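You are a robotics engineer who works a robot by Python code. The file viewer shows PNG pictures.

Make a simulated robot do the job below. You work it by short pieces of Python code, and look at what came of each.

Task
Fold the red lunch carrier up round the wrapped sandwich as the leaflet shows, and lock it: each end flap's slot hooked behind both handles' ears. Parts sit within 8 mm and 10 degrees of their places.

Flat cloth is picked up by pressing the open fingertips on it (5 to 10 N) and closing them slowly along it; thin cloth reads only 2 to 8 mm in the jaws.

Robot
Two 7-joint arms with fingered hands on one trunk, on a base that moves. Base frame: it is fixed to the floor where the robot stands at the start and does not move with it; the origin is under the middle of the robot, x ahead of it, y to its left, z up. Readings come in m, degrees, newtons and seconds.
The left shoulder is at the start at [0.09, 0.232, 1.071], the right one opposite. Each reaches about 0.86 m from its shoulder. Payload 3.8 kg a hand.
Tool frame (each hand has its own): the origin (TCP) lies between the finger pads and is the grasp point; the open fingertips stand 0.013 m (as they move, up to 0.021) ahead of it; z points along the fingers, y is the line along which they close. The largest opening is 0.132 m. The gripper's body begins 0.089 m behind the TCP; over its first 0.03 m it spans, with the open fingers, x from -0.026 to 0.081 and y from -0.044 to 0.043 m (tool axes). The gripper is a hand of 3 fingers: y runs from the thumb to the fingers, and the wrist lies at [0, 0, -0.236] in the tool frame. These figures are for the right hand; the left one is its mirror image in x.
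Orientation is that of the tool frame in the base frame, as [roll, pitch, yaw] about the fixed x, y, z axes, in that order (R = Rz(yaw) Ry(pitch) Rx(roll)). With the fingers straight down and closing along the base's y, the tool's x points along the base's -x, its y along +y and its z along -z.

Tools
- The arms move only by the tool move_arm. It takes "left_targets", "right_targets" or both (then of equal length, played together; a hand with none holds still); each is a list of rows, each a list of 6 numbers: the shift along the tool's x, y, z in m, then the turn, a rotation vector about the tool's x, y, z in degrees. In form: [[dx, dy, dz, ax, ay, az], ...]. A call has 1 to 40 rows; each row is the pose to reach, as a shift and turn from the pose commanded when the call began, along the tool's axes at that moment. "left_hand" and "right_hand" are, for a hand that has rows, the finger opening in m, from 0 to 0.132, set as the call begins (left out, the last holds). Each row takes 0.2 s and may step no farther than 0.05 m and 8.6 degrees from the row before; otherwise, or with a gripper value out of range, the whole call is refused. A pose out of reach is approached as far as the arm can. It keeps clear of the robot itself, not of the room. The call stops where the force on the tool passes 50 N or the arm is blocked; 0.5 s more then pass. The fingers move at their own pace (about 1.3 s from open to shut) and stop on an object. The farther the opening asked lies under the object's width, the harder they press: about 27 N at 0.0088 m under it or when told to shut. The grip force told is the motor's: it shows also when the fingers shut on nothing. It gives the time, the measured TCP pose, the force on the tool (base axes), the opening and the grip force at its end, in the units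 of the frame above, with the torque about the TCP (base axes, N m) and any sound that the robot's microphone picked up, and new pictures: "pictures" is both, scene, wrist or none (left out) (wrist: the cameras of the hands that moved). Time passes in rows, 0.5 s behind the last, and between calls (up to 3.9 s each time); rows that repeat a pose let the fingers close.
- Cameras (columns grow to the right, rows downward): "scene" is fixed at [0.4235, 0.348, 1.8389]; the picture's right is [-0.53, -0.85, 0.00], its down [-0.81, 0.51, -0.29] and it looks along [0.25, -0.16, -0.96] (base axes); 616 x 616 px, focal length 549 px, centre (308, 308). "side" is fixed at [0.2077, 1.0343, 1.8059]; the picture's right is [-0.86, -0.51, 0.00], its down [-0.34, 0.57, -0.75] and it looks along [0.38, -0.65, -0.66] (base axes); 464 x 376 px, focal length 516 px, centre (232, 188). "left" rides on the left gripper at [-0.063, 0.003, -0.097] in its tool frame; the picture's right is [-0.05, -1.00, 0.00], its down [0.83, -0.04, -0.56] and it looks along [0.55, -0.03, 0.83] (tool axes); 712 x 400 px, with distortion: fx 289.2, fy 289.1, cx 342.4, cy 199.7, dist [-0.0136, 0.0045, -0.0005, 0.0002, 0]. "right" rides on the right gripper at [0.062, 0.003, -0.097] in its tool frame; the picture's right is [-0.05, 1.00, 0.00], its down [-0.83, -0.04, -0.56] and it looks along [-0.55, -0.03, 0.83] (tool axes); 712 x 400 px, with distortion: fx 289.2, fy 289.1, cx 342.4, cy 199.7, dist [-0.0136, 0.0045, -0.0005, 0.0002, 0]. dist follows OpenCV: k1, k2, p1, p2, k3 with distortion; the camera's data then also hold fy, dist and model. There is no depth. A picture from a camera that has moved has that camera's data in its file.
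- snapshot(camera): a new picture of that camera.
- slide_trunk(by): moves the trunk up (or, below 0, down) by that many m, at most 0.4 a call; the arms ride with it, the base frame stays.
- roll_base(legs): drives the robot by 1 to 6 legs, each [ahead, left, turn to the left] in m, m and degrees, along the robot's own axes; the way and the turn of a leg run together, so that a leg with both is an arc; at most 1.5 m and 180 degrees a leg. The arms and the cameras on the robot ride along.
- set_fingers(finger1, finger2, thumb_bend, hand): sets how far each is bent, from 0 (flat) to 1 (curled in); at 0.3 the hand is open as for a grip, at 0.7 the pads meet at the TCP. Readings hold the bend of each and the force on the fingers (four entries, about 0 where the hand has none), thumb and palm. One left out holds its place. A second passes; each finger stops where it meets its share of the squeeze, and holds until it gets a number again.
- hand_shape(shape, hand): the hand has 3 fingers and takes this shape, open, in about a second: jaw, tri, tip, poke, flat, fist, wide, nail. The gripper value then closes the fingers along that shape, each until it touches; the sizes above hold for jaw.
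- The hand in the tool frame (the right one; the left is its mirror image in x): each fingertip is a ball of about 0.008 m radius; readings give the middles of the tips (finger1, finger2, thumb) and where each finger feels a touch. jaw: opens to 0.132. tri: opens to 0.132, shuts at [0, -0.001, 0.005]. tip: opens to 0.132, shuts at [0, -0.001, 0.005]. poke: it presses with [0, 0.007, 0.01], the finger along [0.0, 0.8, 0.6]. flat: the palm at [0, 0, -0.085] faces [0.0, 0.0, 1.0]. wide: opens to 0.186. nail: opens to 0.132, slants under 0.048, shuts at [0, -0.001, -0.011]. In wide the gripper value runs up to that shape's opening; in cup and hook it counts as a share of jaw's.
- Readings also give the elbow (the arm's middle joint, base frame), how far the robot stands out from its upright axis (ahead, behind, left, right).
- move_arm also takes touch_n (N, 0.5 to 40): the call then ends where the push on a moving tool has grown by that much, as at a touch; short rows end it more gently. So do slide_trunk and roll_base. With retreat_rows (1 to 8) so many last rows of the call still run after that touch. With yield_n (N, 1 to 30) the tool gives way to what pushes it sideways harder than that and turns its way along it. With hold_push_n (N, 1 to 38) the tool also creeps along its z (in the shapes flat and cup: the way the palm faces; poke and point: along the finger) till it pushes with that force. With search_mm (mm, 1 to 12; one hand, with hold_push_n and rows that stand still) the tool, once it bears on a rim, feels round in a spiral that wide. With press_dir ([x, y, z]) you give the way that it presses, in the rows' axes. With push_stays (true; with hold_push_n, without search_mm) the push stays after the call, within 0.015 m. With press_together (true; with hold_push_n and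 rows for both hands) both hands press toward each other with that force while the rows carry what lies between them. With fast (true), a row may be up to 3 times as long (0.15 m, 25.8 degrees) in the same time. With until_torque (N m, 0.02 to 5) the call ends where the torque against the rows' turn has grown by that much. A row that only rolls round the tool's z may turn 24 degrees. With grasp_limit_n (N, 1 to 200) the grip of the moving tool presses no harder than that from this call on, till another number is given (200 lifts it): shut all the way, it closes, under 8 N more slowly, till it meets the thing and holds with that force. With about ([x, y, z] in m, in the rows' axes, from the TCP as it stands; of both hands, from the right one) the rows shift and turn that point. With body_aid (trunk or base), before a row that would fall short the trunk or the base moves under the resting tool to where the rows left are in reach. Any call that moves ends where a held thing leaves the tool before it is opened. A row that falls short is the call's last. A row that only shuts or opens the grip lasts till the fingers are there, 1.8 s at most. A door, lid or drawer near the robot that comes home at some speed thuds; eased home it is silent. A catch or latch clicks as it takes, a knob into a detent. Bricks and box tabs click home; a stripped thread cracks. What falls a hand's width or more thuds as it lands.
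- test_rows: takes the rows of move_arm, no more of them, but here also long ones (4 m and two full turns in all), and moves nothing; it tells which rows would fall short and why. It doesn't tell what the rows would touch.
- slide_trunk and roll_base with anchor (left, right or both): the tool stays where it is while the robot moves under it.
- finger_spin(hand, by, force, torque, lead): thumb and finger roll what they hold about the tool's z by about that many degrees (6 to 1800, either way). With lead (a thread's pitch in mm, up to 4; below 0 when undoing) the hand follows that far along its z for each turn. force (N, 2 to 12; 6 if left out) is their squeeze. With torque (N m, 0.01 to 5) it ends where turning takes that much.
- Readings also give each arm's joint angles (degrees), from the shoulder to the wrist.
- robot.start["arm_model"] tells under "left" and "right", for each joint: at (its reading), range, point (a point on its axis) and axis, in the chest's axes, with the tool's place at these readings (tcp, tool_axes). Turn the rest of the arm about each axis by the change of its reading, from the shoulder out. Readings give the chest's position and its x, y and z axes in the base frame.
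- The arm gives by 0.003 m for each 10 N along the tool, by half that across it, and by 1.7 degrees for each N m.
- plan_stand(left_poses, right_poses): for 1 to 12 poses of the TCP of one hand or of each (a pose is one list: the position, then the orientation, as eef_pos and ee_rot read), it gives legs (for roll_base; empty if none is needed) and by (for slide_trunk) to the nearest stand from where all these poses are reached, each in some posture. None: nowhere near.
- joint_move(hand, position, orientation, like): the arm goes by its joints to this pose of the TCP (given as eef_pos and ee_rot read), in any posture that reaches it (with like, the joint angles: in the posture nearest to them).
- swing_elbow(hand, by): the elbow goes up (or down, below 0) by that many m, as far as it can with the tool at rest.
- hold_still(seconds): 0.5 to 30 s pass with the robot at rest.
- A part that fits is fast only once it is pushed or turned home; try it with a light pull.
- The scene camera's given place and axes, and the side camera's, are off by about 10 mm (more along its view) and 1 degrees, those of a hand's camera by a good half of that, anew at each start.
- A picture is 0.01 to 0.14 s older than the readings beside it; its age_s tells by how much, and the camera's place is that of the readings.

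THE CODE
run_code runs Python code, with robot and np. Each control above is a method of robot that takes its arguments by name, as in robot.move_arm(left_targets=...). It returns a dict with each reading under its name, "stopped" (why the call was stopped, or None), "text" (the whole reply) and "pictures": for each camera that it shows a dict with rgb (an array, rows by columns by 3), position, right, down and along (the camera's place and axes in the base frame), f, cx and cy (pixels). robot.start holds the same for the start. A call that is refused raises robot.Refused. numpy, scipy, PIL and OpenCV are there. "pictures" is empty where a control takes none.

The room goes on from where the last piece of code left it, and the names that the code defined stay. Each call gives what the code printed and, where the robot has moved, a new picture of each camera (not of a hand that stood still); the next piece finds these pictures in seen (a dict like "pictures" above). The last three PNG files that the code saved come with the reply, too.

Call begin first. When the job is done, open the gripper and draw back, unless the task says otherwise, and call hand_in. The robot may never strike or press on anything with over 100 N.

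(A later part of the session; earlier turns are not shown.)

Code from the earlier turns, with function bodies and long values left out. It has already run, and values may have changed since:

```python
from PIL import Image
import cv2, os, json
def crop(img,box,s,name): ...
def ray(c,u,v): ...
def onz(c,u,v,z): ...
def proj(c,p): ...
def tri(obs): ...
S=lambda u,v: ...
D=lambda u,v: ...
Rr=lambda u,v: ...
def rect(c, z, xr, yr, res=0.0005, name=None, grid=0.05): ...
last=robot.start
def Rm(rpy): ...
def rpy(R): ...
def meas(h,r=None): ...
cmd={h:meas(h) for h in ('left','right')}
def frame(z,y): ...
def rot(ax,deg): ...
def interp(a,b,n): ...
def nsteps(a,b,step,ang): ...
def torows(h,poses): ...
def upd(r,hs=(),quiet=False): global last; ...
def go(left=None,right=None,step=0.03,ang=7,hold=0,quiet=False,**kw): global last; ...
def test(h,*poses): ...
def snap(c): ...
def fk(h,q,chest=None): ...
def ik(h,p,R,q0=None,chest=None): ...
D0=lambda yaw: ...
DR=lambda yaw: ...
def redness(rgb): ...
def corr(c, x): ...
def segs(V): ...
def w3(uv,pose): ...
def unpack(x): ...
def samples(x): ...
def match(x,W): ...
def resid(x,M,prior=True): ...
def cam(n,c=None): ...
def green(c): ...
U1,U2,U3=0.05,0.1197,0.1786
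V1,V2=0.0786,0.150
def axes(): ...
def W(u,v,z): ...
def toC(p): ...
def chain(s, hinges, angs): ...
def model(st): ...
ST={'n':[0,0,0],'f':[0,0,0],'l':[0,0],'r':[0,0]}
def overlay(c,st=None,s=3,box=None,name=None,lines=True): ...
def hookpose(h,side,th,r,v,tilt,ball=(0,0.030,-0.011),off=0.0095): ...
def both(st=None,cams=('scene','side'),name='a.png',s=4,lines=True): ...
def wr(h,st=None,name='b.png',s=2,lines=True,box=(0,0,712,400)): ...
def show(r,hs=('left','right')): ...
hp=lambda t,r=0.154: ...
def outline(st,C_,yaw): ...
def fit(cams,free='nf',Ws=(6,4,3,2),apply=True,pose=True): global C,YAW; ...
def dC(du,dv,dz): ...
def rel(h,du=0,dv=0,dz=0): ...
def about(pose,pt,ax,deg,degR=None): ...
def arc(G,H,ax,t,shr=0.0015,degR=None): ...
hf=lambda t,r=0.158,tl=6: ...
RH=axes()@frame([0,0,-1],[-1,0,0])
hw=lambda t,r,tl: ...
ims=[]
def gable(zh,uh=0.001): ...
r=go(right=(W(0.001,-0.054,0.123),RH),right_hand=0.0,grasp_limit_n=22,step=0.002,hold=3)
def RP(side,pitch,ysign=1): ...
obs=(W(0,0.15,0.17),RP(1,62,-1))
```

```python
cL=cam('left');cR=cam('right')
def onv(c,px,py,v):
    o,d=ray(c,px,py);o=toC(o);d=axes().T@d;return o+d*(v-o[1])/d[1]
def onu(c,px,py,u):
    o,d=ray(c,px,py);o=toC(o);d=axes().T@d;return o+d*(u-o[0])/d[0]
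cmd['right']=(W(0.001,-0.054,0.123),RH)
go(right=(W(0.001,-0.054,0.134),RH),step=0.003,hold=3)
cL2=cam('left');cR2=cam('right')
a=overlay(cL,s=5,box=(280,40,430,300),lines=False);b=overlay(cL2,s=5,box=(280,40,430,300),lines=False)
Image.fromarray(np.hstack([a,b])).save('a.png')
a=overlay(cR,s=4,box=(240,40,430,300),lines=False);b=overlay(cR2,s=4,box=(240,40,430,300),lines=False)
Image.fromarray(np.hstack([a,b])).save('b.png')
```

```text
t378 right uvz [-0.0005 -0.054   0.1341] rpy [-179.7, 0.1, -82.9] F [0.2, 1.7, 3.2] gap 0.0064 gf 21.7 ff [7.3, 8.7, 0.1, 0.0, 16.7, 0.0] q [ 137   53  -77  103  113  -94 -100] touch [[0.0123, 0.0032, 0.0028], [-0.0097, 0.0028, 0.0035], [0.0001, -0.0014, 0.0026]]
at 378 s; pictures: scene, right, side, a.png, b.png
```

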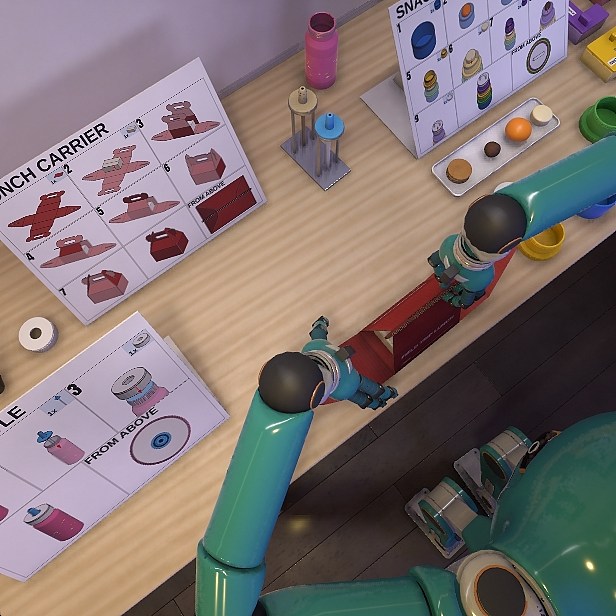

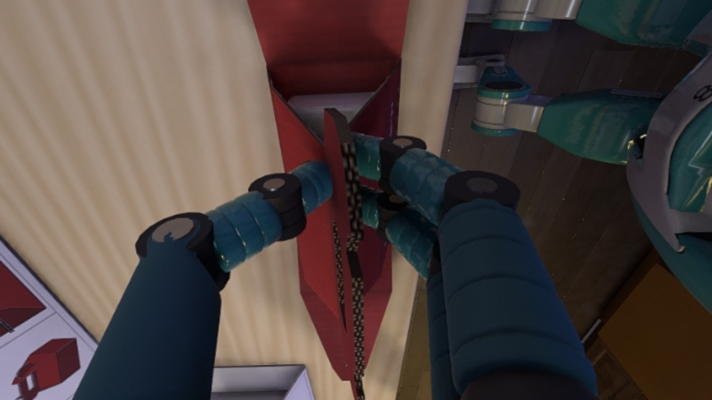

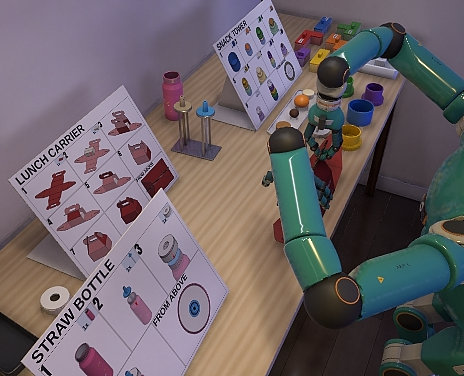

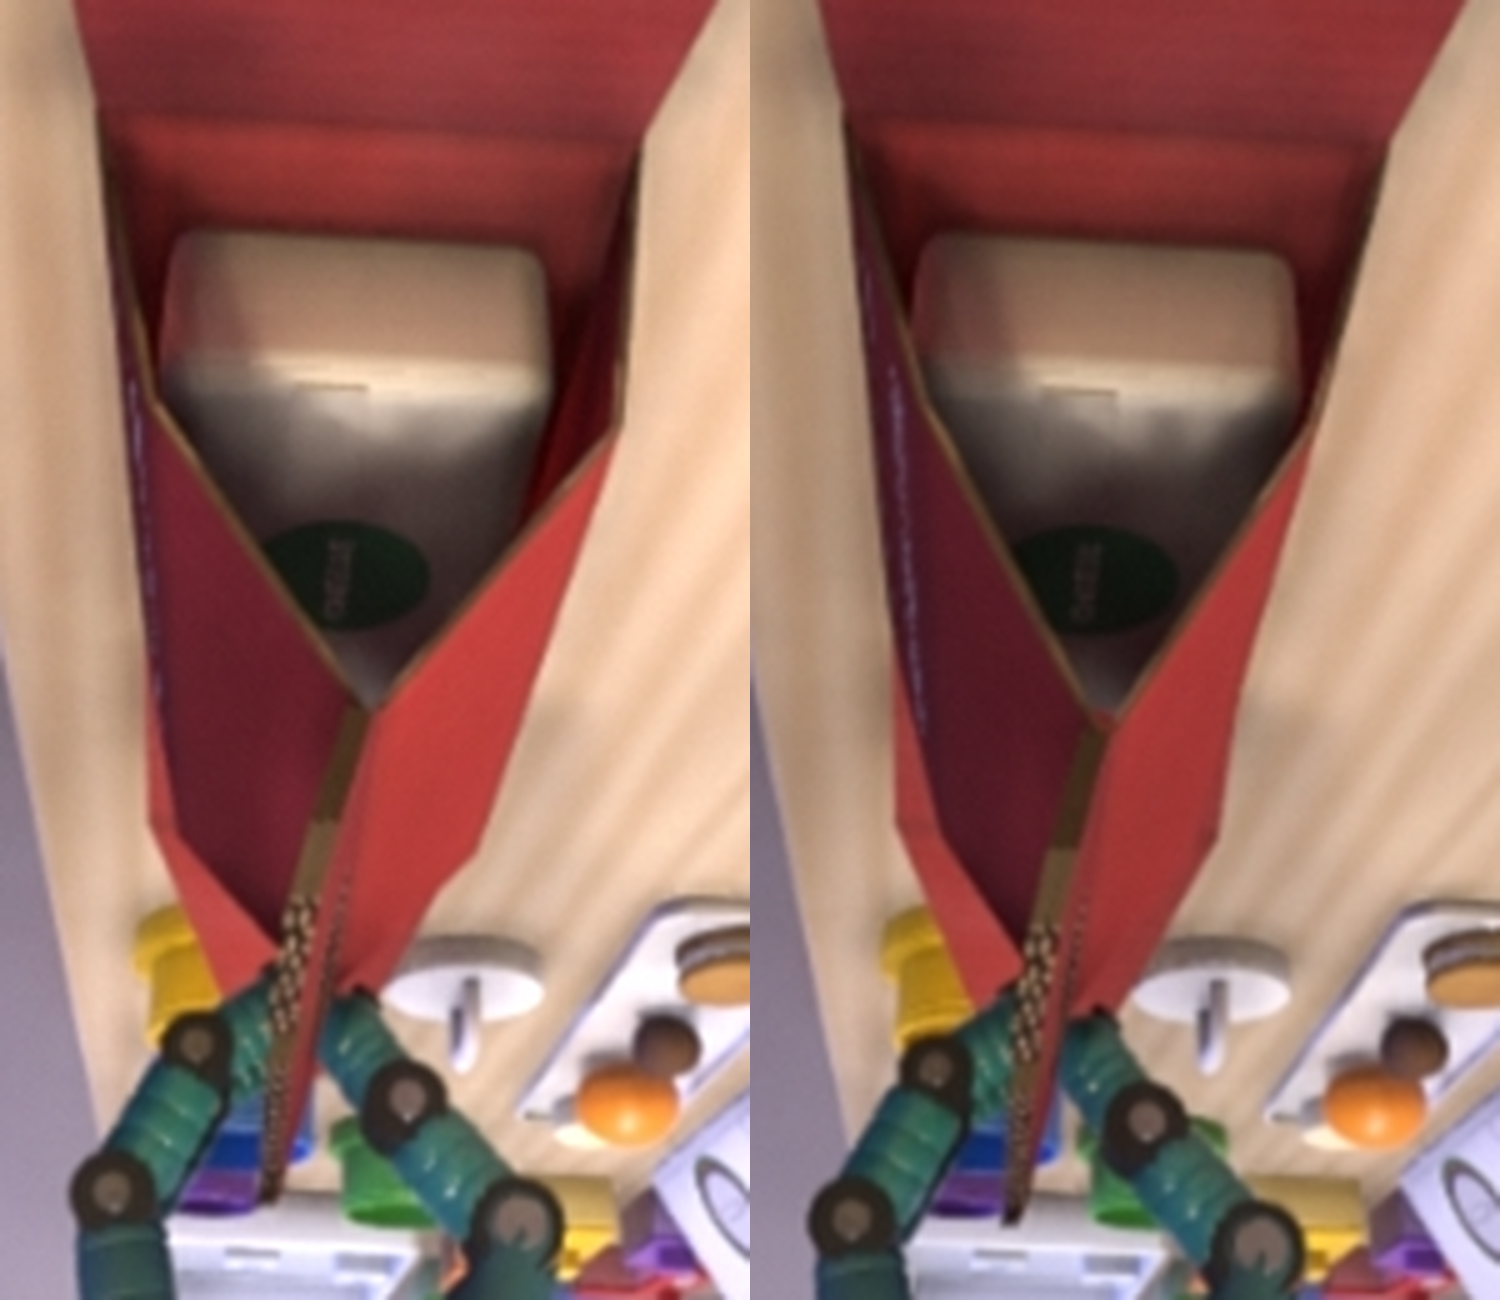

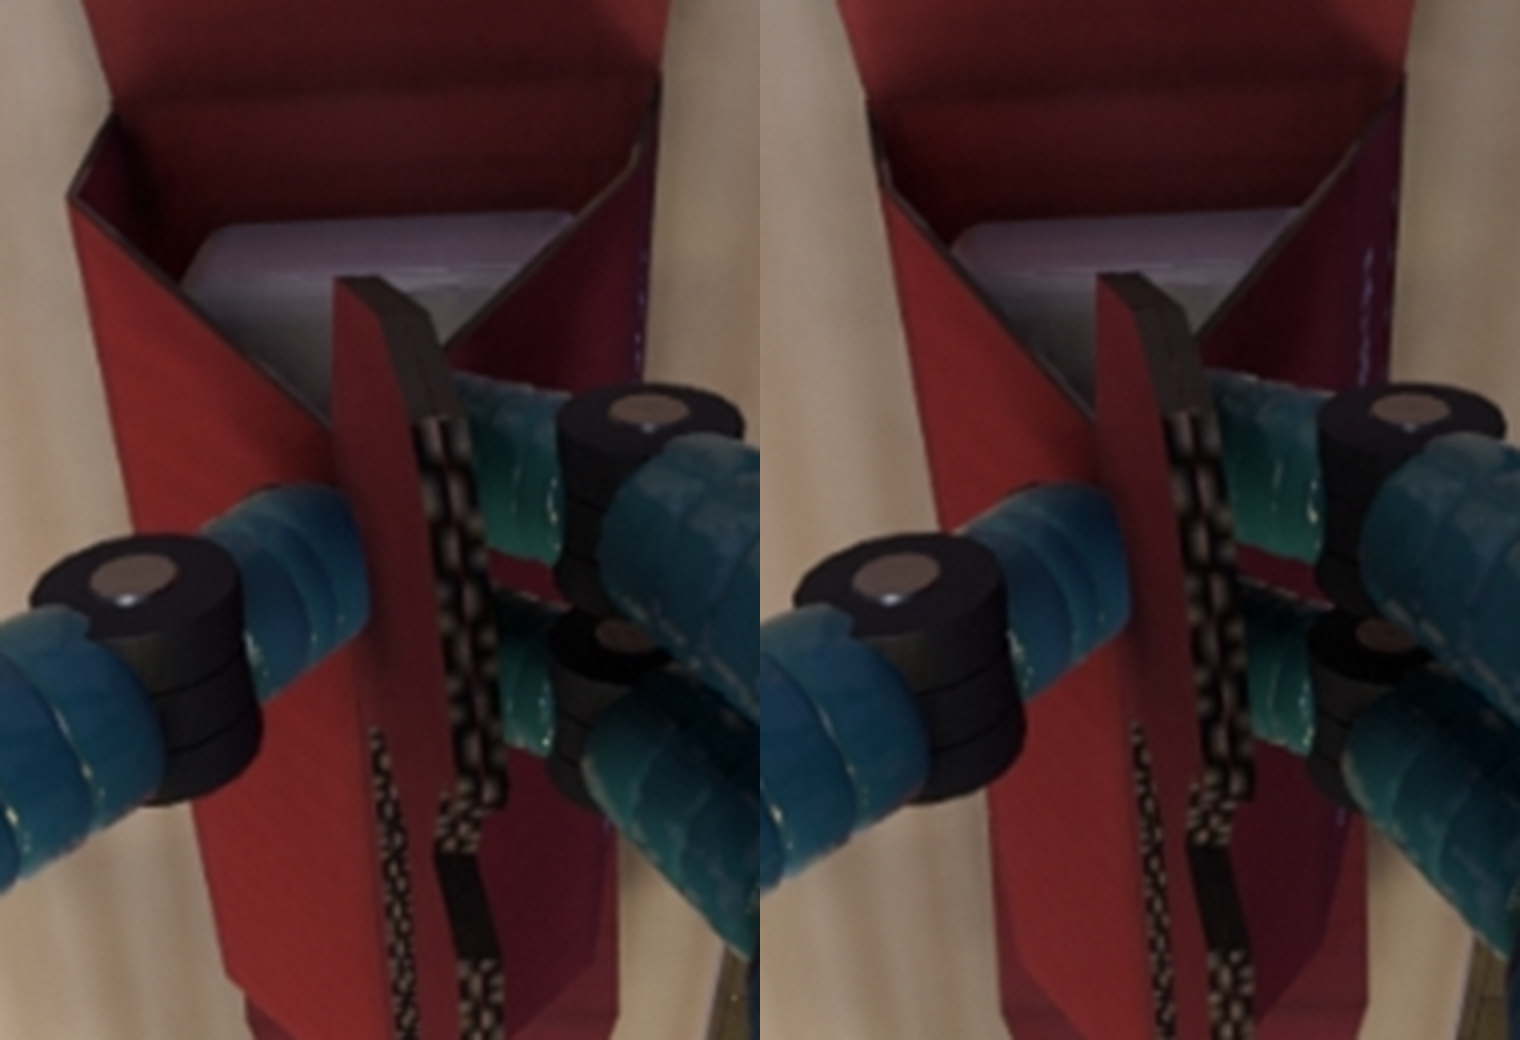

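```python
print(toC(cR['position']),toC(cR2['position']))
for c,off,pts in ((cL,0,[(157,402),(620,425),(372,708)]),(cL2,750,[(922,402),(1318,410),(1105,722)])):
    a=[onv(c,280+(x-off)/5,40+y/5,v) for (x,y),v in zip(pts,(V1,V1,0.0626))]
    print(a, 'walls',90+np.degrees(np.arctan2(a[0][0]+0.05,a[0][2])),90+np.degrees(np.arctan2(0.05-a[1][0],a[1][2])))
r=robot.hold_still(seconds=2);upd(r)
```

```text
[-0.0076 -0.1151  0.2323] [-0.0072 -0.1144  0.2353]
[array([-0.0326,  0.0786,  0.0694]), array([0.0423, 0.0786, 0.069 ]), array([0.0035, 0.0626, 0.1151])] walls 104.11395466536821 96.40417164538542
[array([-0.0293,  0.0786,  0.0721]), array([0.0341, 0.0786, 0.0691]), array([0.0016, 0.0626, 0.12  ])] walls 106.00137323173783 102.95498338094575
 t380 left uvz [-0.0012  0.1507  0.1688] rpy [-179.7, -28.0, -82.8] F [-0.6, 0.2, -0.5] gap 0.1314 gf 0.0 ff [0.0, 0.0, 0.0, 0.0, 0.1, 0.0] q [ 109   88  -49  114  124  -84 -119] touch None
 t380 right uvz [-0.0006 -0.0542  0.134 ] rpy [-179.7, 0.0, -82.9] F [0.4, 1.8, 2.7] gap 0.0074 gf 22.1 ff [8.1, 9.4, 0.0, 0.0, 18.5, 0.0] q [ 137   53  -77  103  113  -94 -100] touch [[0.0124, 0.0034, 0.0027], [-0.0111, 0.0021, 0.003], [-0.0005, -0.0019, 0.0037]]
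at 380 s; pictures: scene, side
```

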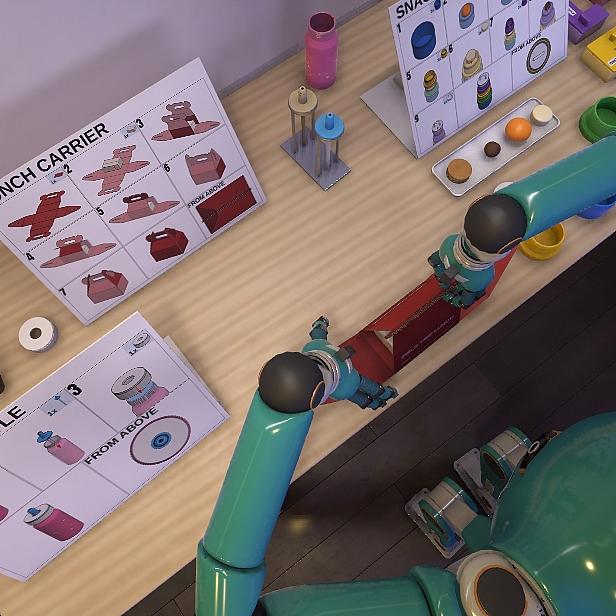

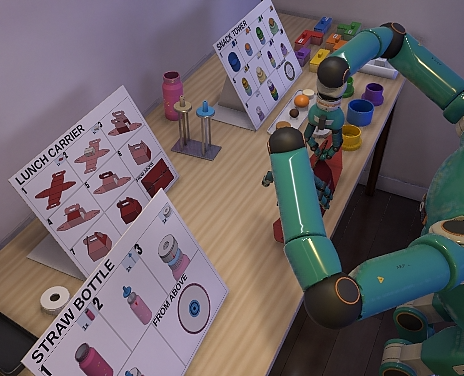

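```python
_go=go
def go(left=None,right=None,step=0.03,ang=7,hold=0,quiet=False,**kw):
    global last
    Wp={h:(w if isinstance(w,list) else [w]) for h,w in (('left',left),('right',right)) if w is not None}
    Wp={h:[(np.array(p,float),np.array(cmd[h][1] if R is None else R)) for p,R in w] for h,w in Wp.items()}
    seq={h:[] for h in Wp}; cur={h:cmd[h] for h in Wp}
    for i in range(len(next(iter(Wp.values())))):
        n=max(nsteps(cur[h],Wp[h][i],step,ang) for h in Wp)
        for h in Wp: seq[h]+=interp(cur[h],Wp[h][i],n); cur[h]=Wp[h][i]
    for h in Wp: seq[h]+=[cur[h]]*hold
    N=len(next(iter(seq.values())))
    for s in range(0,N,40):
        r=robot.move_arm(**{h+'_targets':torows(h,seq[h][s:s+40]) for h in Wp},**kw); last=r
        bad=bool(r['stopped']) or 'out of reach' in r['text']
        for h in Wp:
            cmd[h]=meas(h,r) if (bad or 'hold_push_n' in kw or 'yield_n' in kw) else seq[h][s:s+40][-1]
        if bad: break
    if not quiet or bad: show(r,list(Wp))
    return r
ims=[]
for u,z in ((-0.004,0.130),(-0.006,0.126),(-0.005,0.122),(-0.003,0.118)):
    r=go(right=(W(u,-0.054,z),RH),step=0.0015,hold=3)
    ims.append(overlay(cam('left'),s=3,box=(280,40,430,300),lines=False))
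    if r['right_ft_force'][2]>26: break
Image.fromarray(np.hstack(ims)).save('a.png')
```

```text
t382 right uvz [-0.0033 -0.054   0.1326] rpy [-179.4, -0.1, -83.1] F [3.9, -1.2, 8.0] gap 0.0078 gf 22.2 ff [8.3, 9.4, 0.0, 0.1, 22.4, 0.0] q [136  53 -76 104 113 -94 -99] touch [[0.0117, 0.003, 0.002], [-0.011, 0.0037, 0.0024], [0.0001, -0.0002, 0.0034]]
 t383 right uvz [-0.0072 -0.0539  0.1292] rpy [-179.4, 0.0, -83.1] F [0.3, -0.2, 10.3] gap 0.0078 gf 21.8 ff [9.3, 9.9, 0.0, 0.1, 22.4, 0.0] q [136  53 -76 105 112 -94 -99] touch [[0.0118, 0.003, 0.0015], [-0.0109, 0.003, 0.0019], [-0.0001, -0.001, 0.0021]]
 t384 right uvz [-0.0085 -0.0535  0.1268] rpy [-179.5, 0.2, -83.0] F [-0.4, 0.0, 11.7] gap 0.0082 gf 22.2 ff [9.6, 10.2, 0.0, 0.1, 21.7, 0.0] q [136  53 -76 105 112 -93 -98] touch [[0.0125, 0.0031, 0.0021], [-0.011, 0.0038, 0.0019], [-0.0003, -0.0016, 0.002]]
 t386 right uvz [-0.0039 -0.0544  0.121 ] rpy [-179.5, 0.2, -83.0] F [-1.1, 0.5, 10.1] gap 0.007 gf 22.5 ff [9.0, 9.0, 0.0, 0.0, 20.0, 0.0] q [135  53 -77 105 112 -93 -99] touch [[0.012, 0.0031, 0.0028], [-0.0115, 0.0031, 0.003], [-0.0002, -0.0012, 0.0028]]
at 386 s; pictures: scene, right, side, a.png
```

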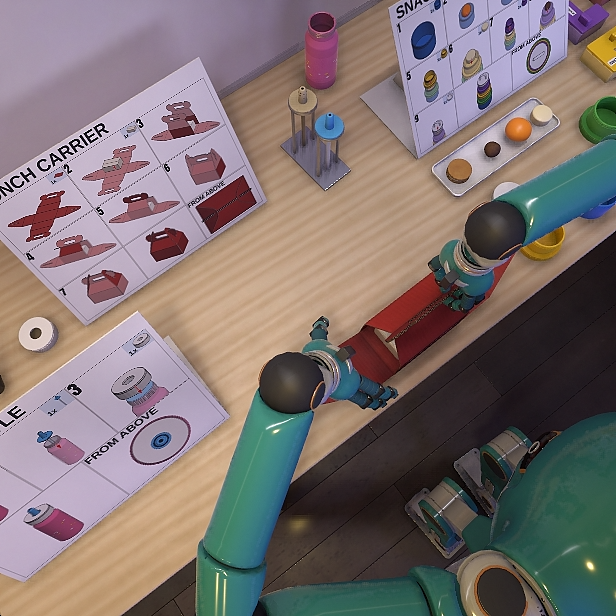

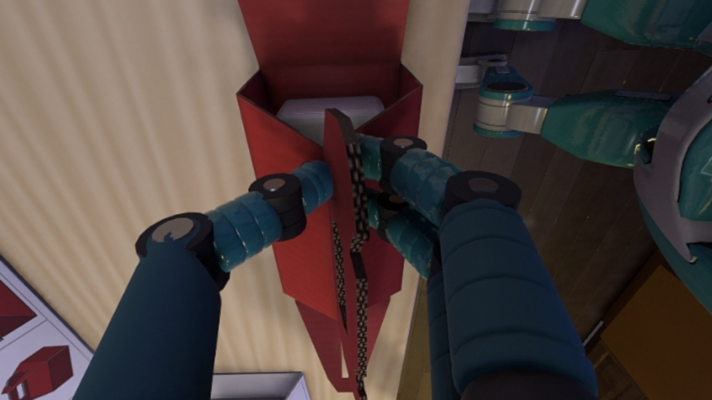

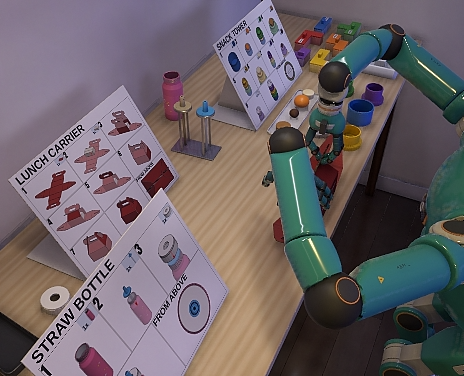

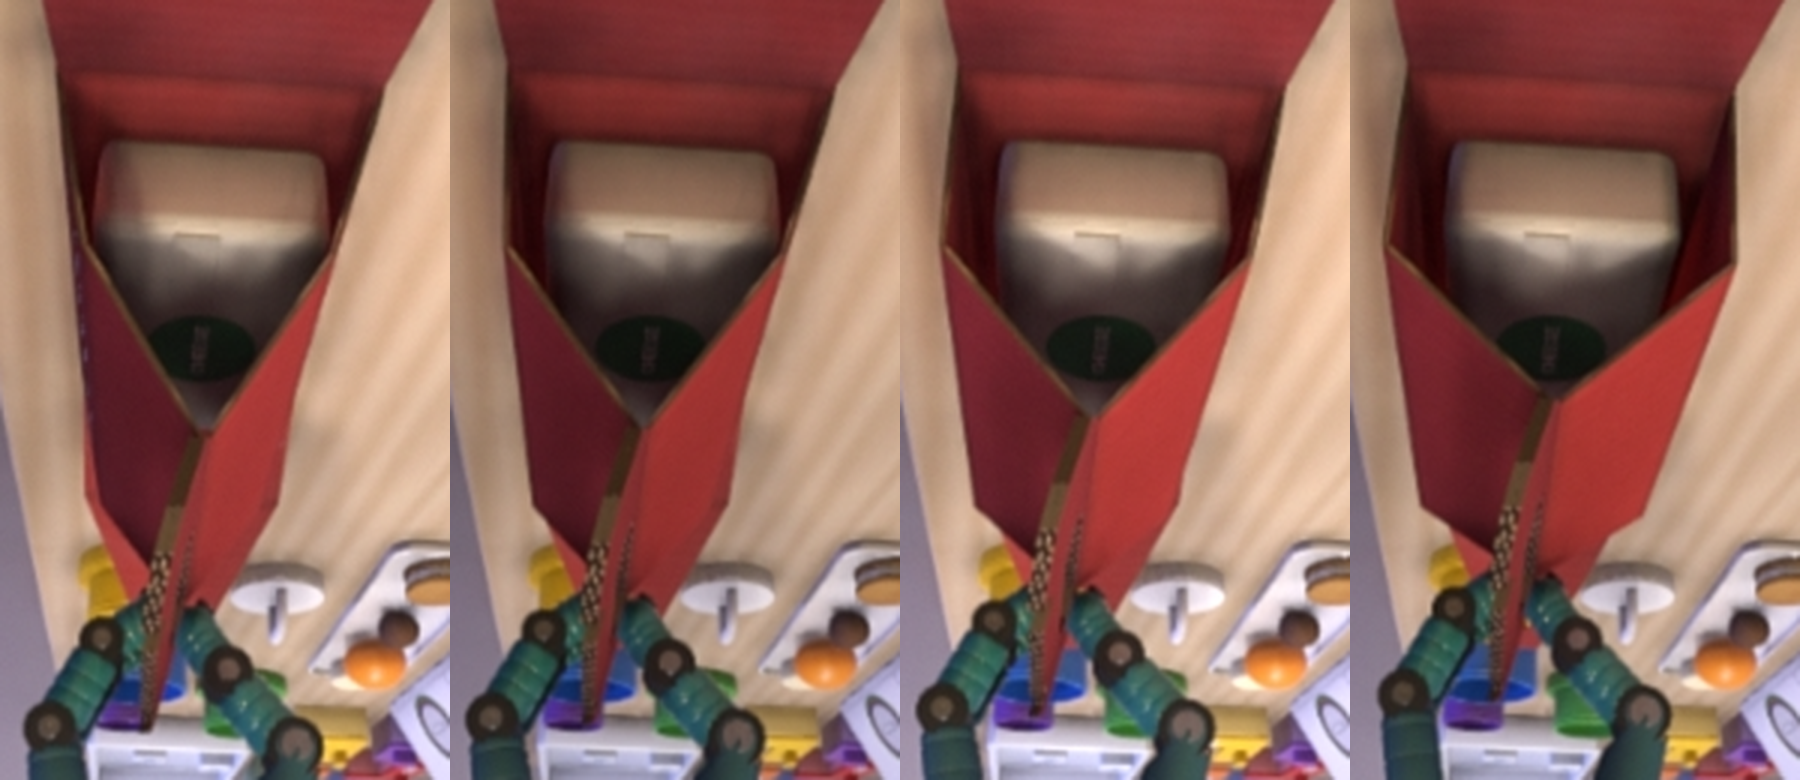

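```python
def setg(u,z,tilt):
    # tilt>0: top toward +u (far)
    n=gable(z,0.001-u);f=gable(z,0.001+u);n[2]=90+tilt;f[2]=90-tilt;ST['n']=n;ST['f']=f
def RT(t): return rot(axes()@[0,1,0],t)@RH
go(right=(W(0.001,-0.054,0.118),RT(11)),step=0.0015,ang=1.5,hold=3)
setg(0,0.104,0)
a=overlay(cam('left'),s=4,box=(270,40,440,300));b=overlay(cam('right'),s=2.6,box=(220,0,480,400))
Image.fromarray(np.hstack([a,b])).save('a.png')
```

```text
t388 right uvz [-0.0008 -0.0549  0.1202] rpy [169.2, 0.1, -83.0] F [-1.2, -0.3, 6.6] gap 0.0065 gf 22.4 ff [9.5, 9.9, 0.1, 0.1, 20.0, 0.0] q [ 133   50  -77   94  119  -98 -106] touch [[0.0117, 0.0039, 0.0016], [-0.0111, 0.0036, 0.0035], [0.0003, -0.0019, 0.0032]]
at 388 s; pictures: scene, right, side, a.png
```

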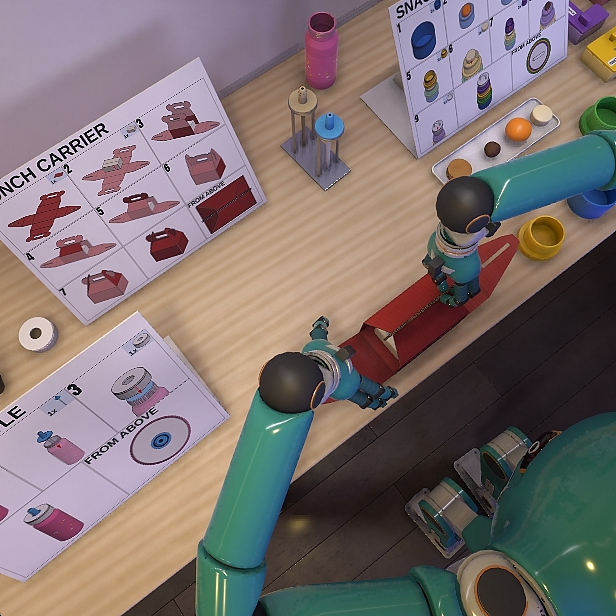

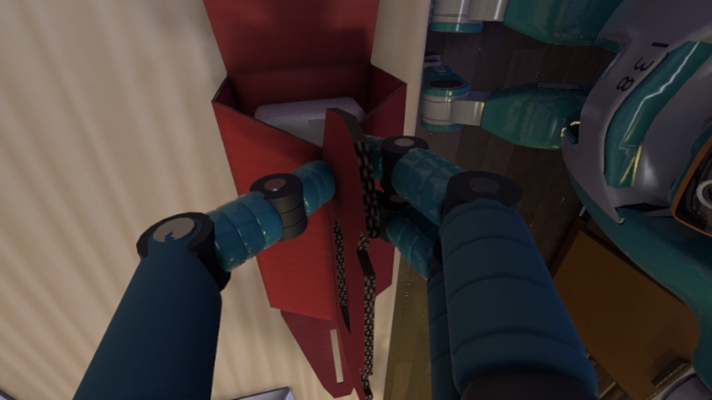

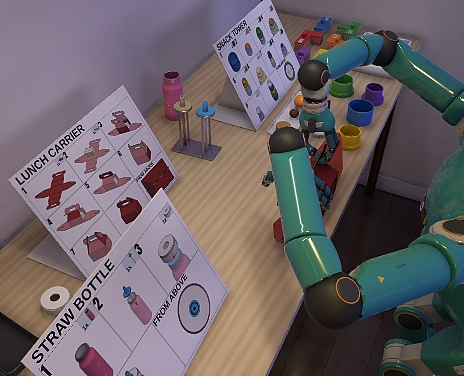

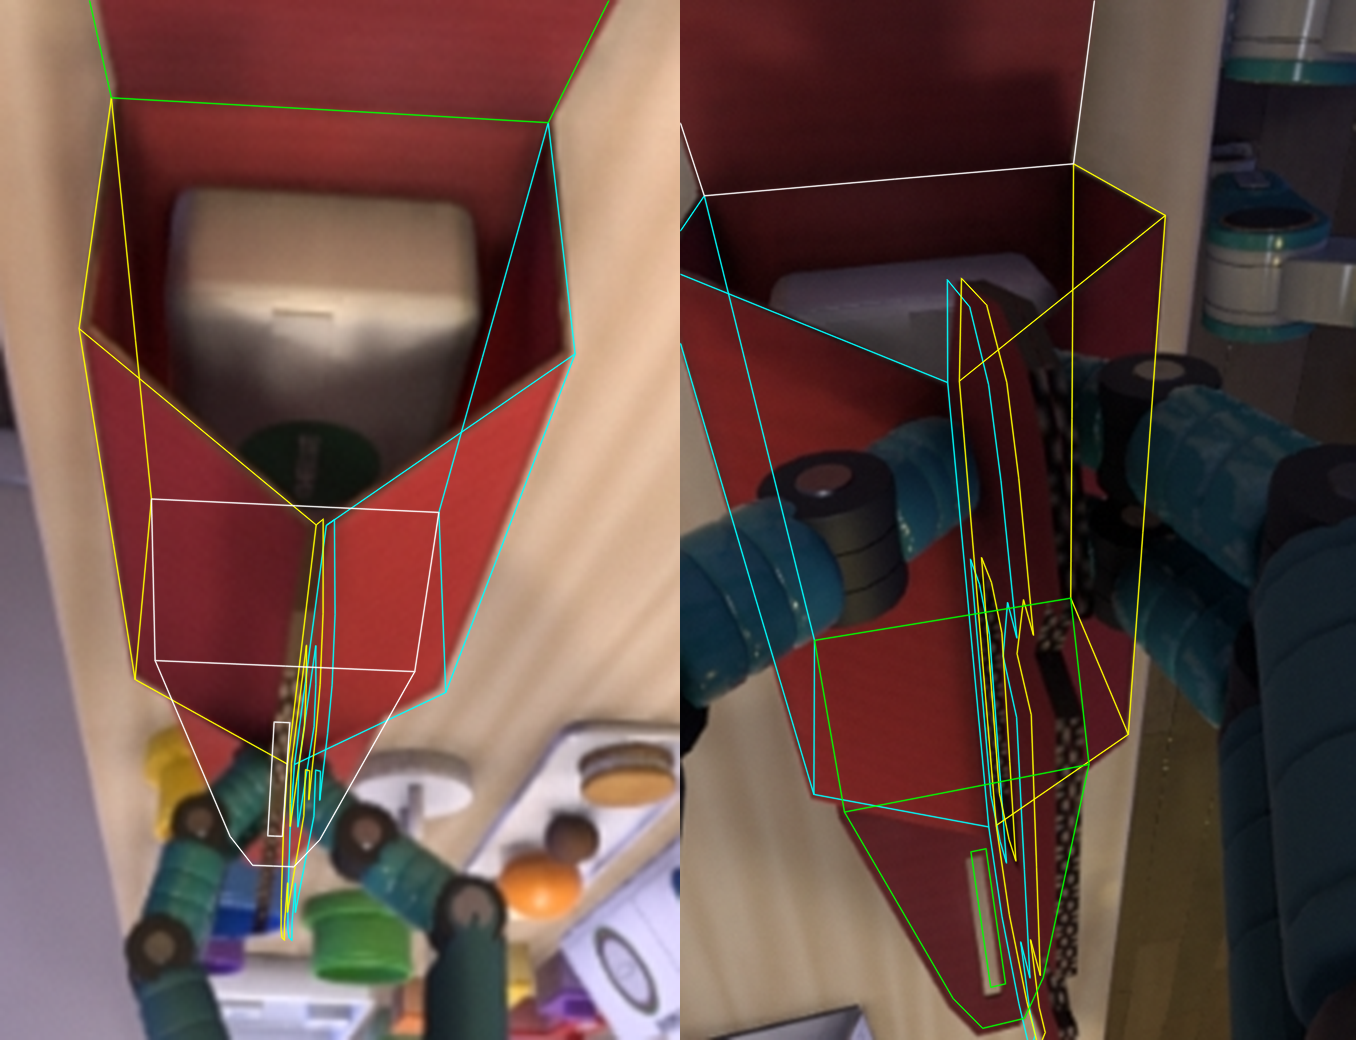

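```python
def look(s=4):
    a=overlay(cam('left'),s=4,box=(270,40,440,300));b=overlay(cam('right'),s=2.6,box=(220,0,480,400))
    Image.fromarray(np.hstack([a,b])).save('a.png')
go(right=(W(0.003,-0.054,0.112),RT(17)),step=0.0015,ang=1.5,hold=3)
go(right=(W(0.003,-0.054,0.104),RT(17)),step=0.0015,hold=5)
setg(0,0.090,0);look();os.rename('a.png','b.png')
for z in (0.112,0.119):
    go(right=(W(0.002,-0.054,z),RT(15)),step=0.0015,hold=8)
setg(0,0.103,0);look()
```

```text
t390 right uvz [ 0.0005 -0.054   0.1142] rpy [163.2, 0.2, -83.0] F [0.1, 0.1, 6.4] gap 0.0066 gf 21.7 ff [9.4, 9.9, 0.0, 0.1, 19.4, 0.0] q [ 131   48  -77   88  122 -101 -109] touch [[0.0123, 0.0033, 0.002], [-0.0103, 0.004, 0.0034], [-0.0002, -0.0011, 0.0031]]
 t392 right uvz [ 0.0003 -0.0544  0.1045] rpy [163.2, 0.2, -83.0] F [0.0, -0.5, 5.6] gap 0.0071 gf 21.4 ff [8.8, 10.9, 0.0, 0.1, 19.2, 0.0] q [ 130   48  -77   89  121 -100 -108] touch [[0.0123, 0.0033, 0.002], [-0.0106, 0.0031, 0.0034], [-0.0001, -0.001, 0.0025]]
 t395 right uvz [ 0.0018 -0.0539  0.1122] rpy [165.3, 0.1, -82.8] F [-0.7, 0.3, 4.0] gap 0.0068 gf 22.0 ff [8.2, 10.2, 0.0, 0.0, 18.5, 0.0] q [ 132   48  -78   90  122  -99 -108] touch [[0.0125, 0.0031, 0.0017], [-0.0103, 0.0028, 0.0035], [-0.0004, -0.0011, 0.0031]]
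 t398 right uvz [ 0.002  -0.0549  0.1177] rpy [165.3, 0.0, -83.0] F [0.0, 1.9, 2.4] gap 0.0061 gf 21.9 ff [8.1, 9.4, 0.1, 0.1, 17.3, 0.0] q [ 133   48  -78   90  122 -100 -108] touch [[0.0111, 0.0029, 0.003], [-0.0106, 0.0028, 0.0034], [0.0001, -0.0007, 0.0028]]
at 398 s; pictures: scene, right, side, b.png, a.png
```

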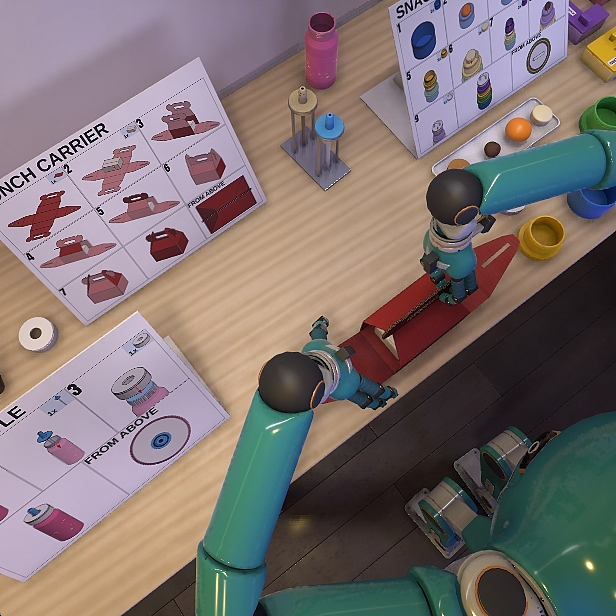

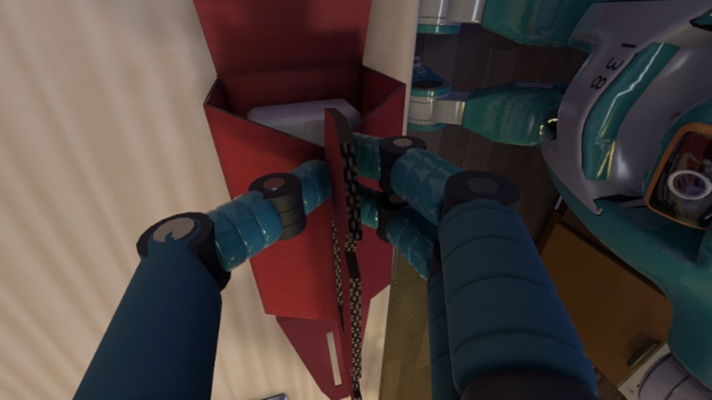

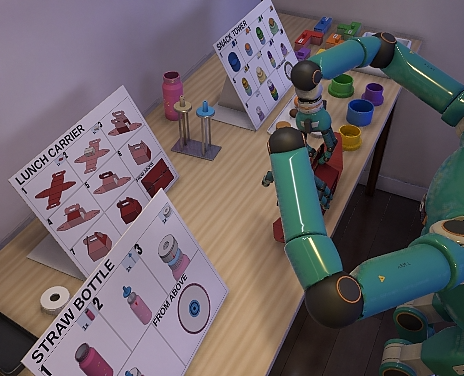

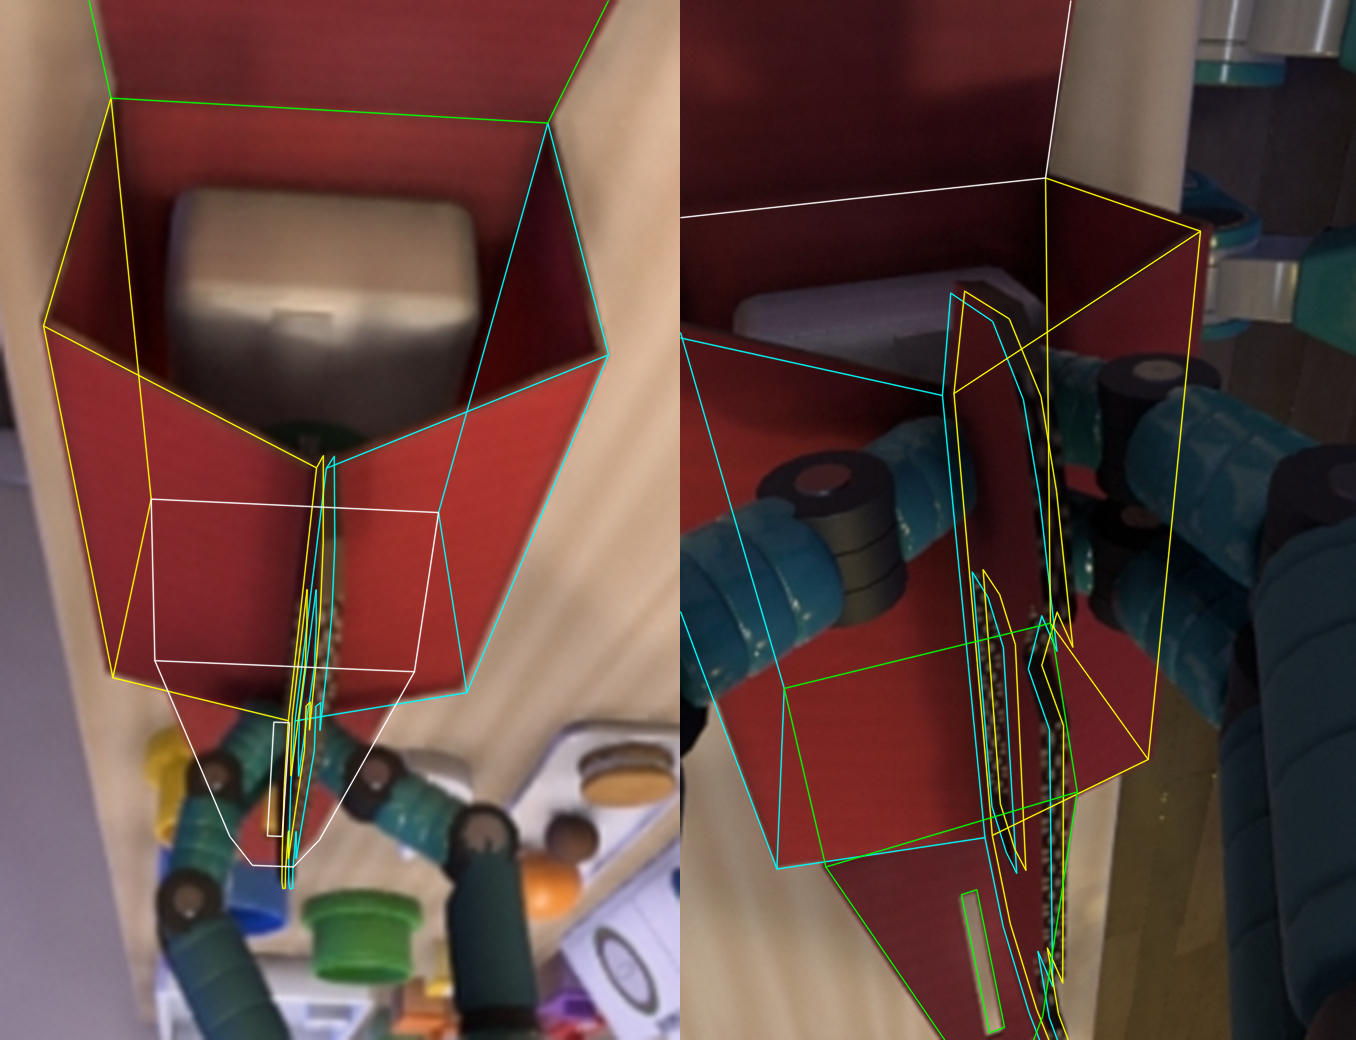

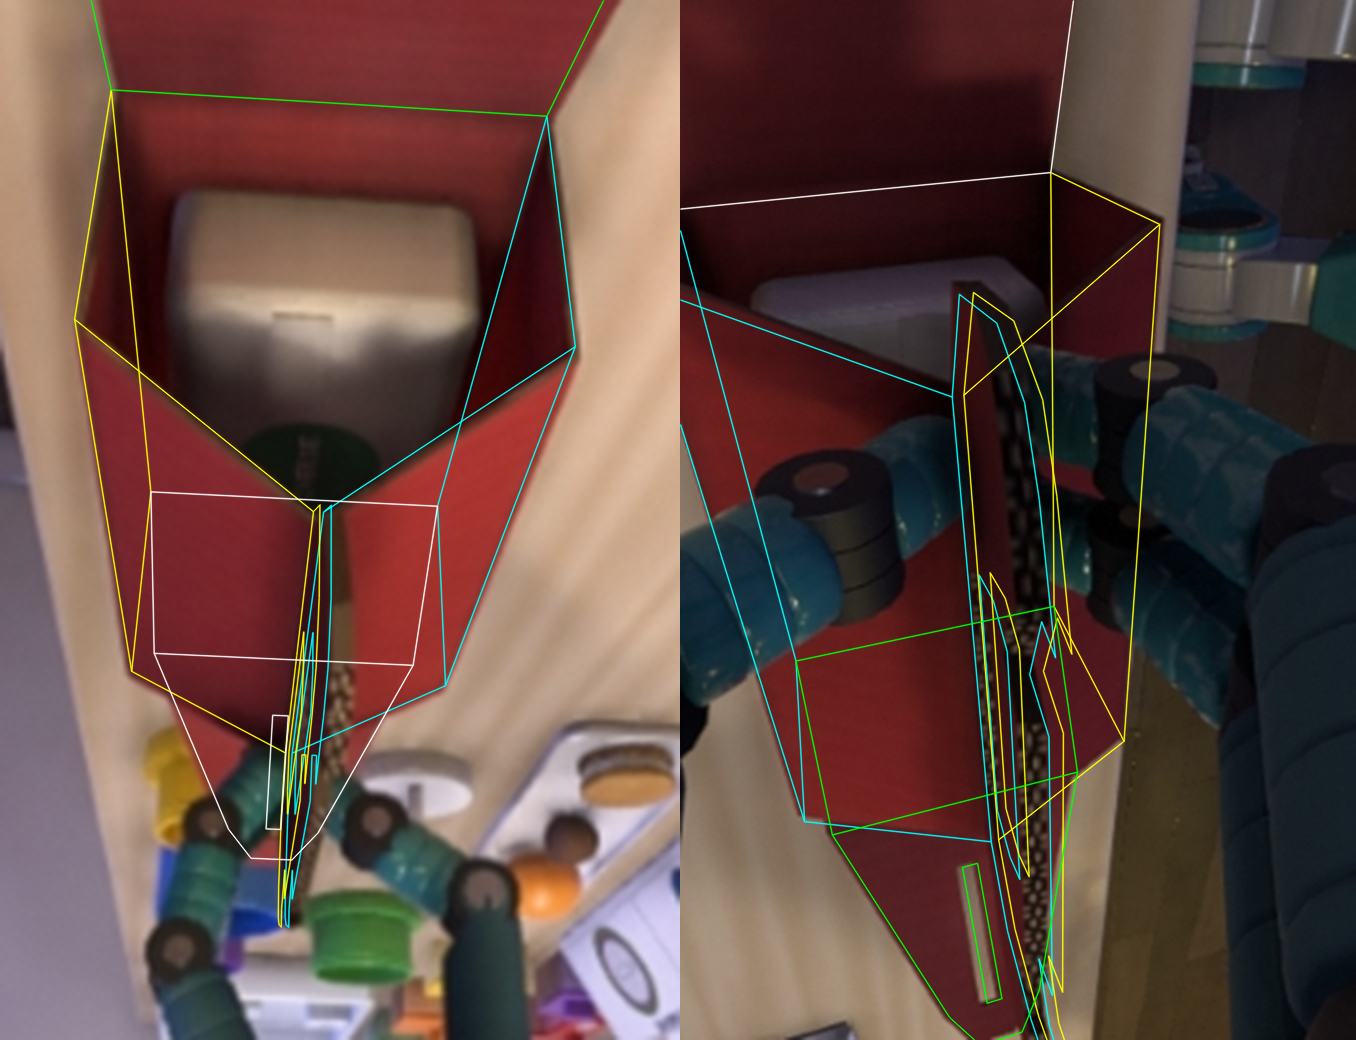

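```python
go(right=(W(0.0005,-0.054,0.113),RT(10)),step=0.0015,ang=1.0,hold=5)
setg(0,0.098,0);look()
c=cam('left');overlay(c,s=8,box=(280,50,430,280),lines=False,name='b.png');
```

```text
t400 right uvz [ 0.0002 -0.0551  0.1135] rpy [169.8, 0.0, -82.7] F [-0.3, -0.1, 3.5] gap 0.0056 gf 22.2 ff [8.5, 9.7, 0.0, 0.0, 17.9, 0.0] q [ 133   50  -78   95  118  -97 -106] touch [[0.0118, 0.0031, 0.0026], [-0.0111, 0.0023, 0.0028], [-0.0002, -0.0005, 0.0028]]
at 400 s; pictures: scene, right, side, a.png, b.png
```

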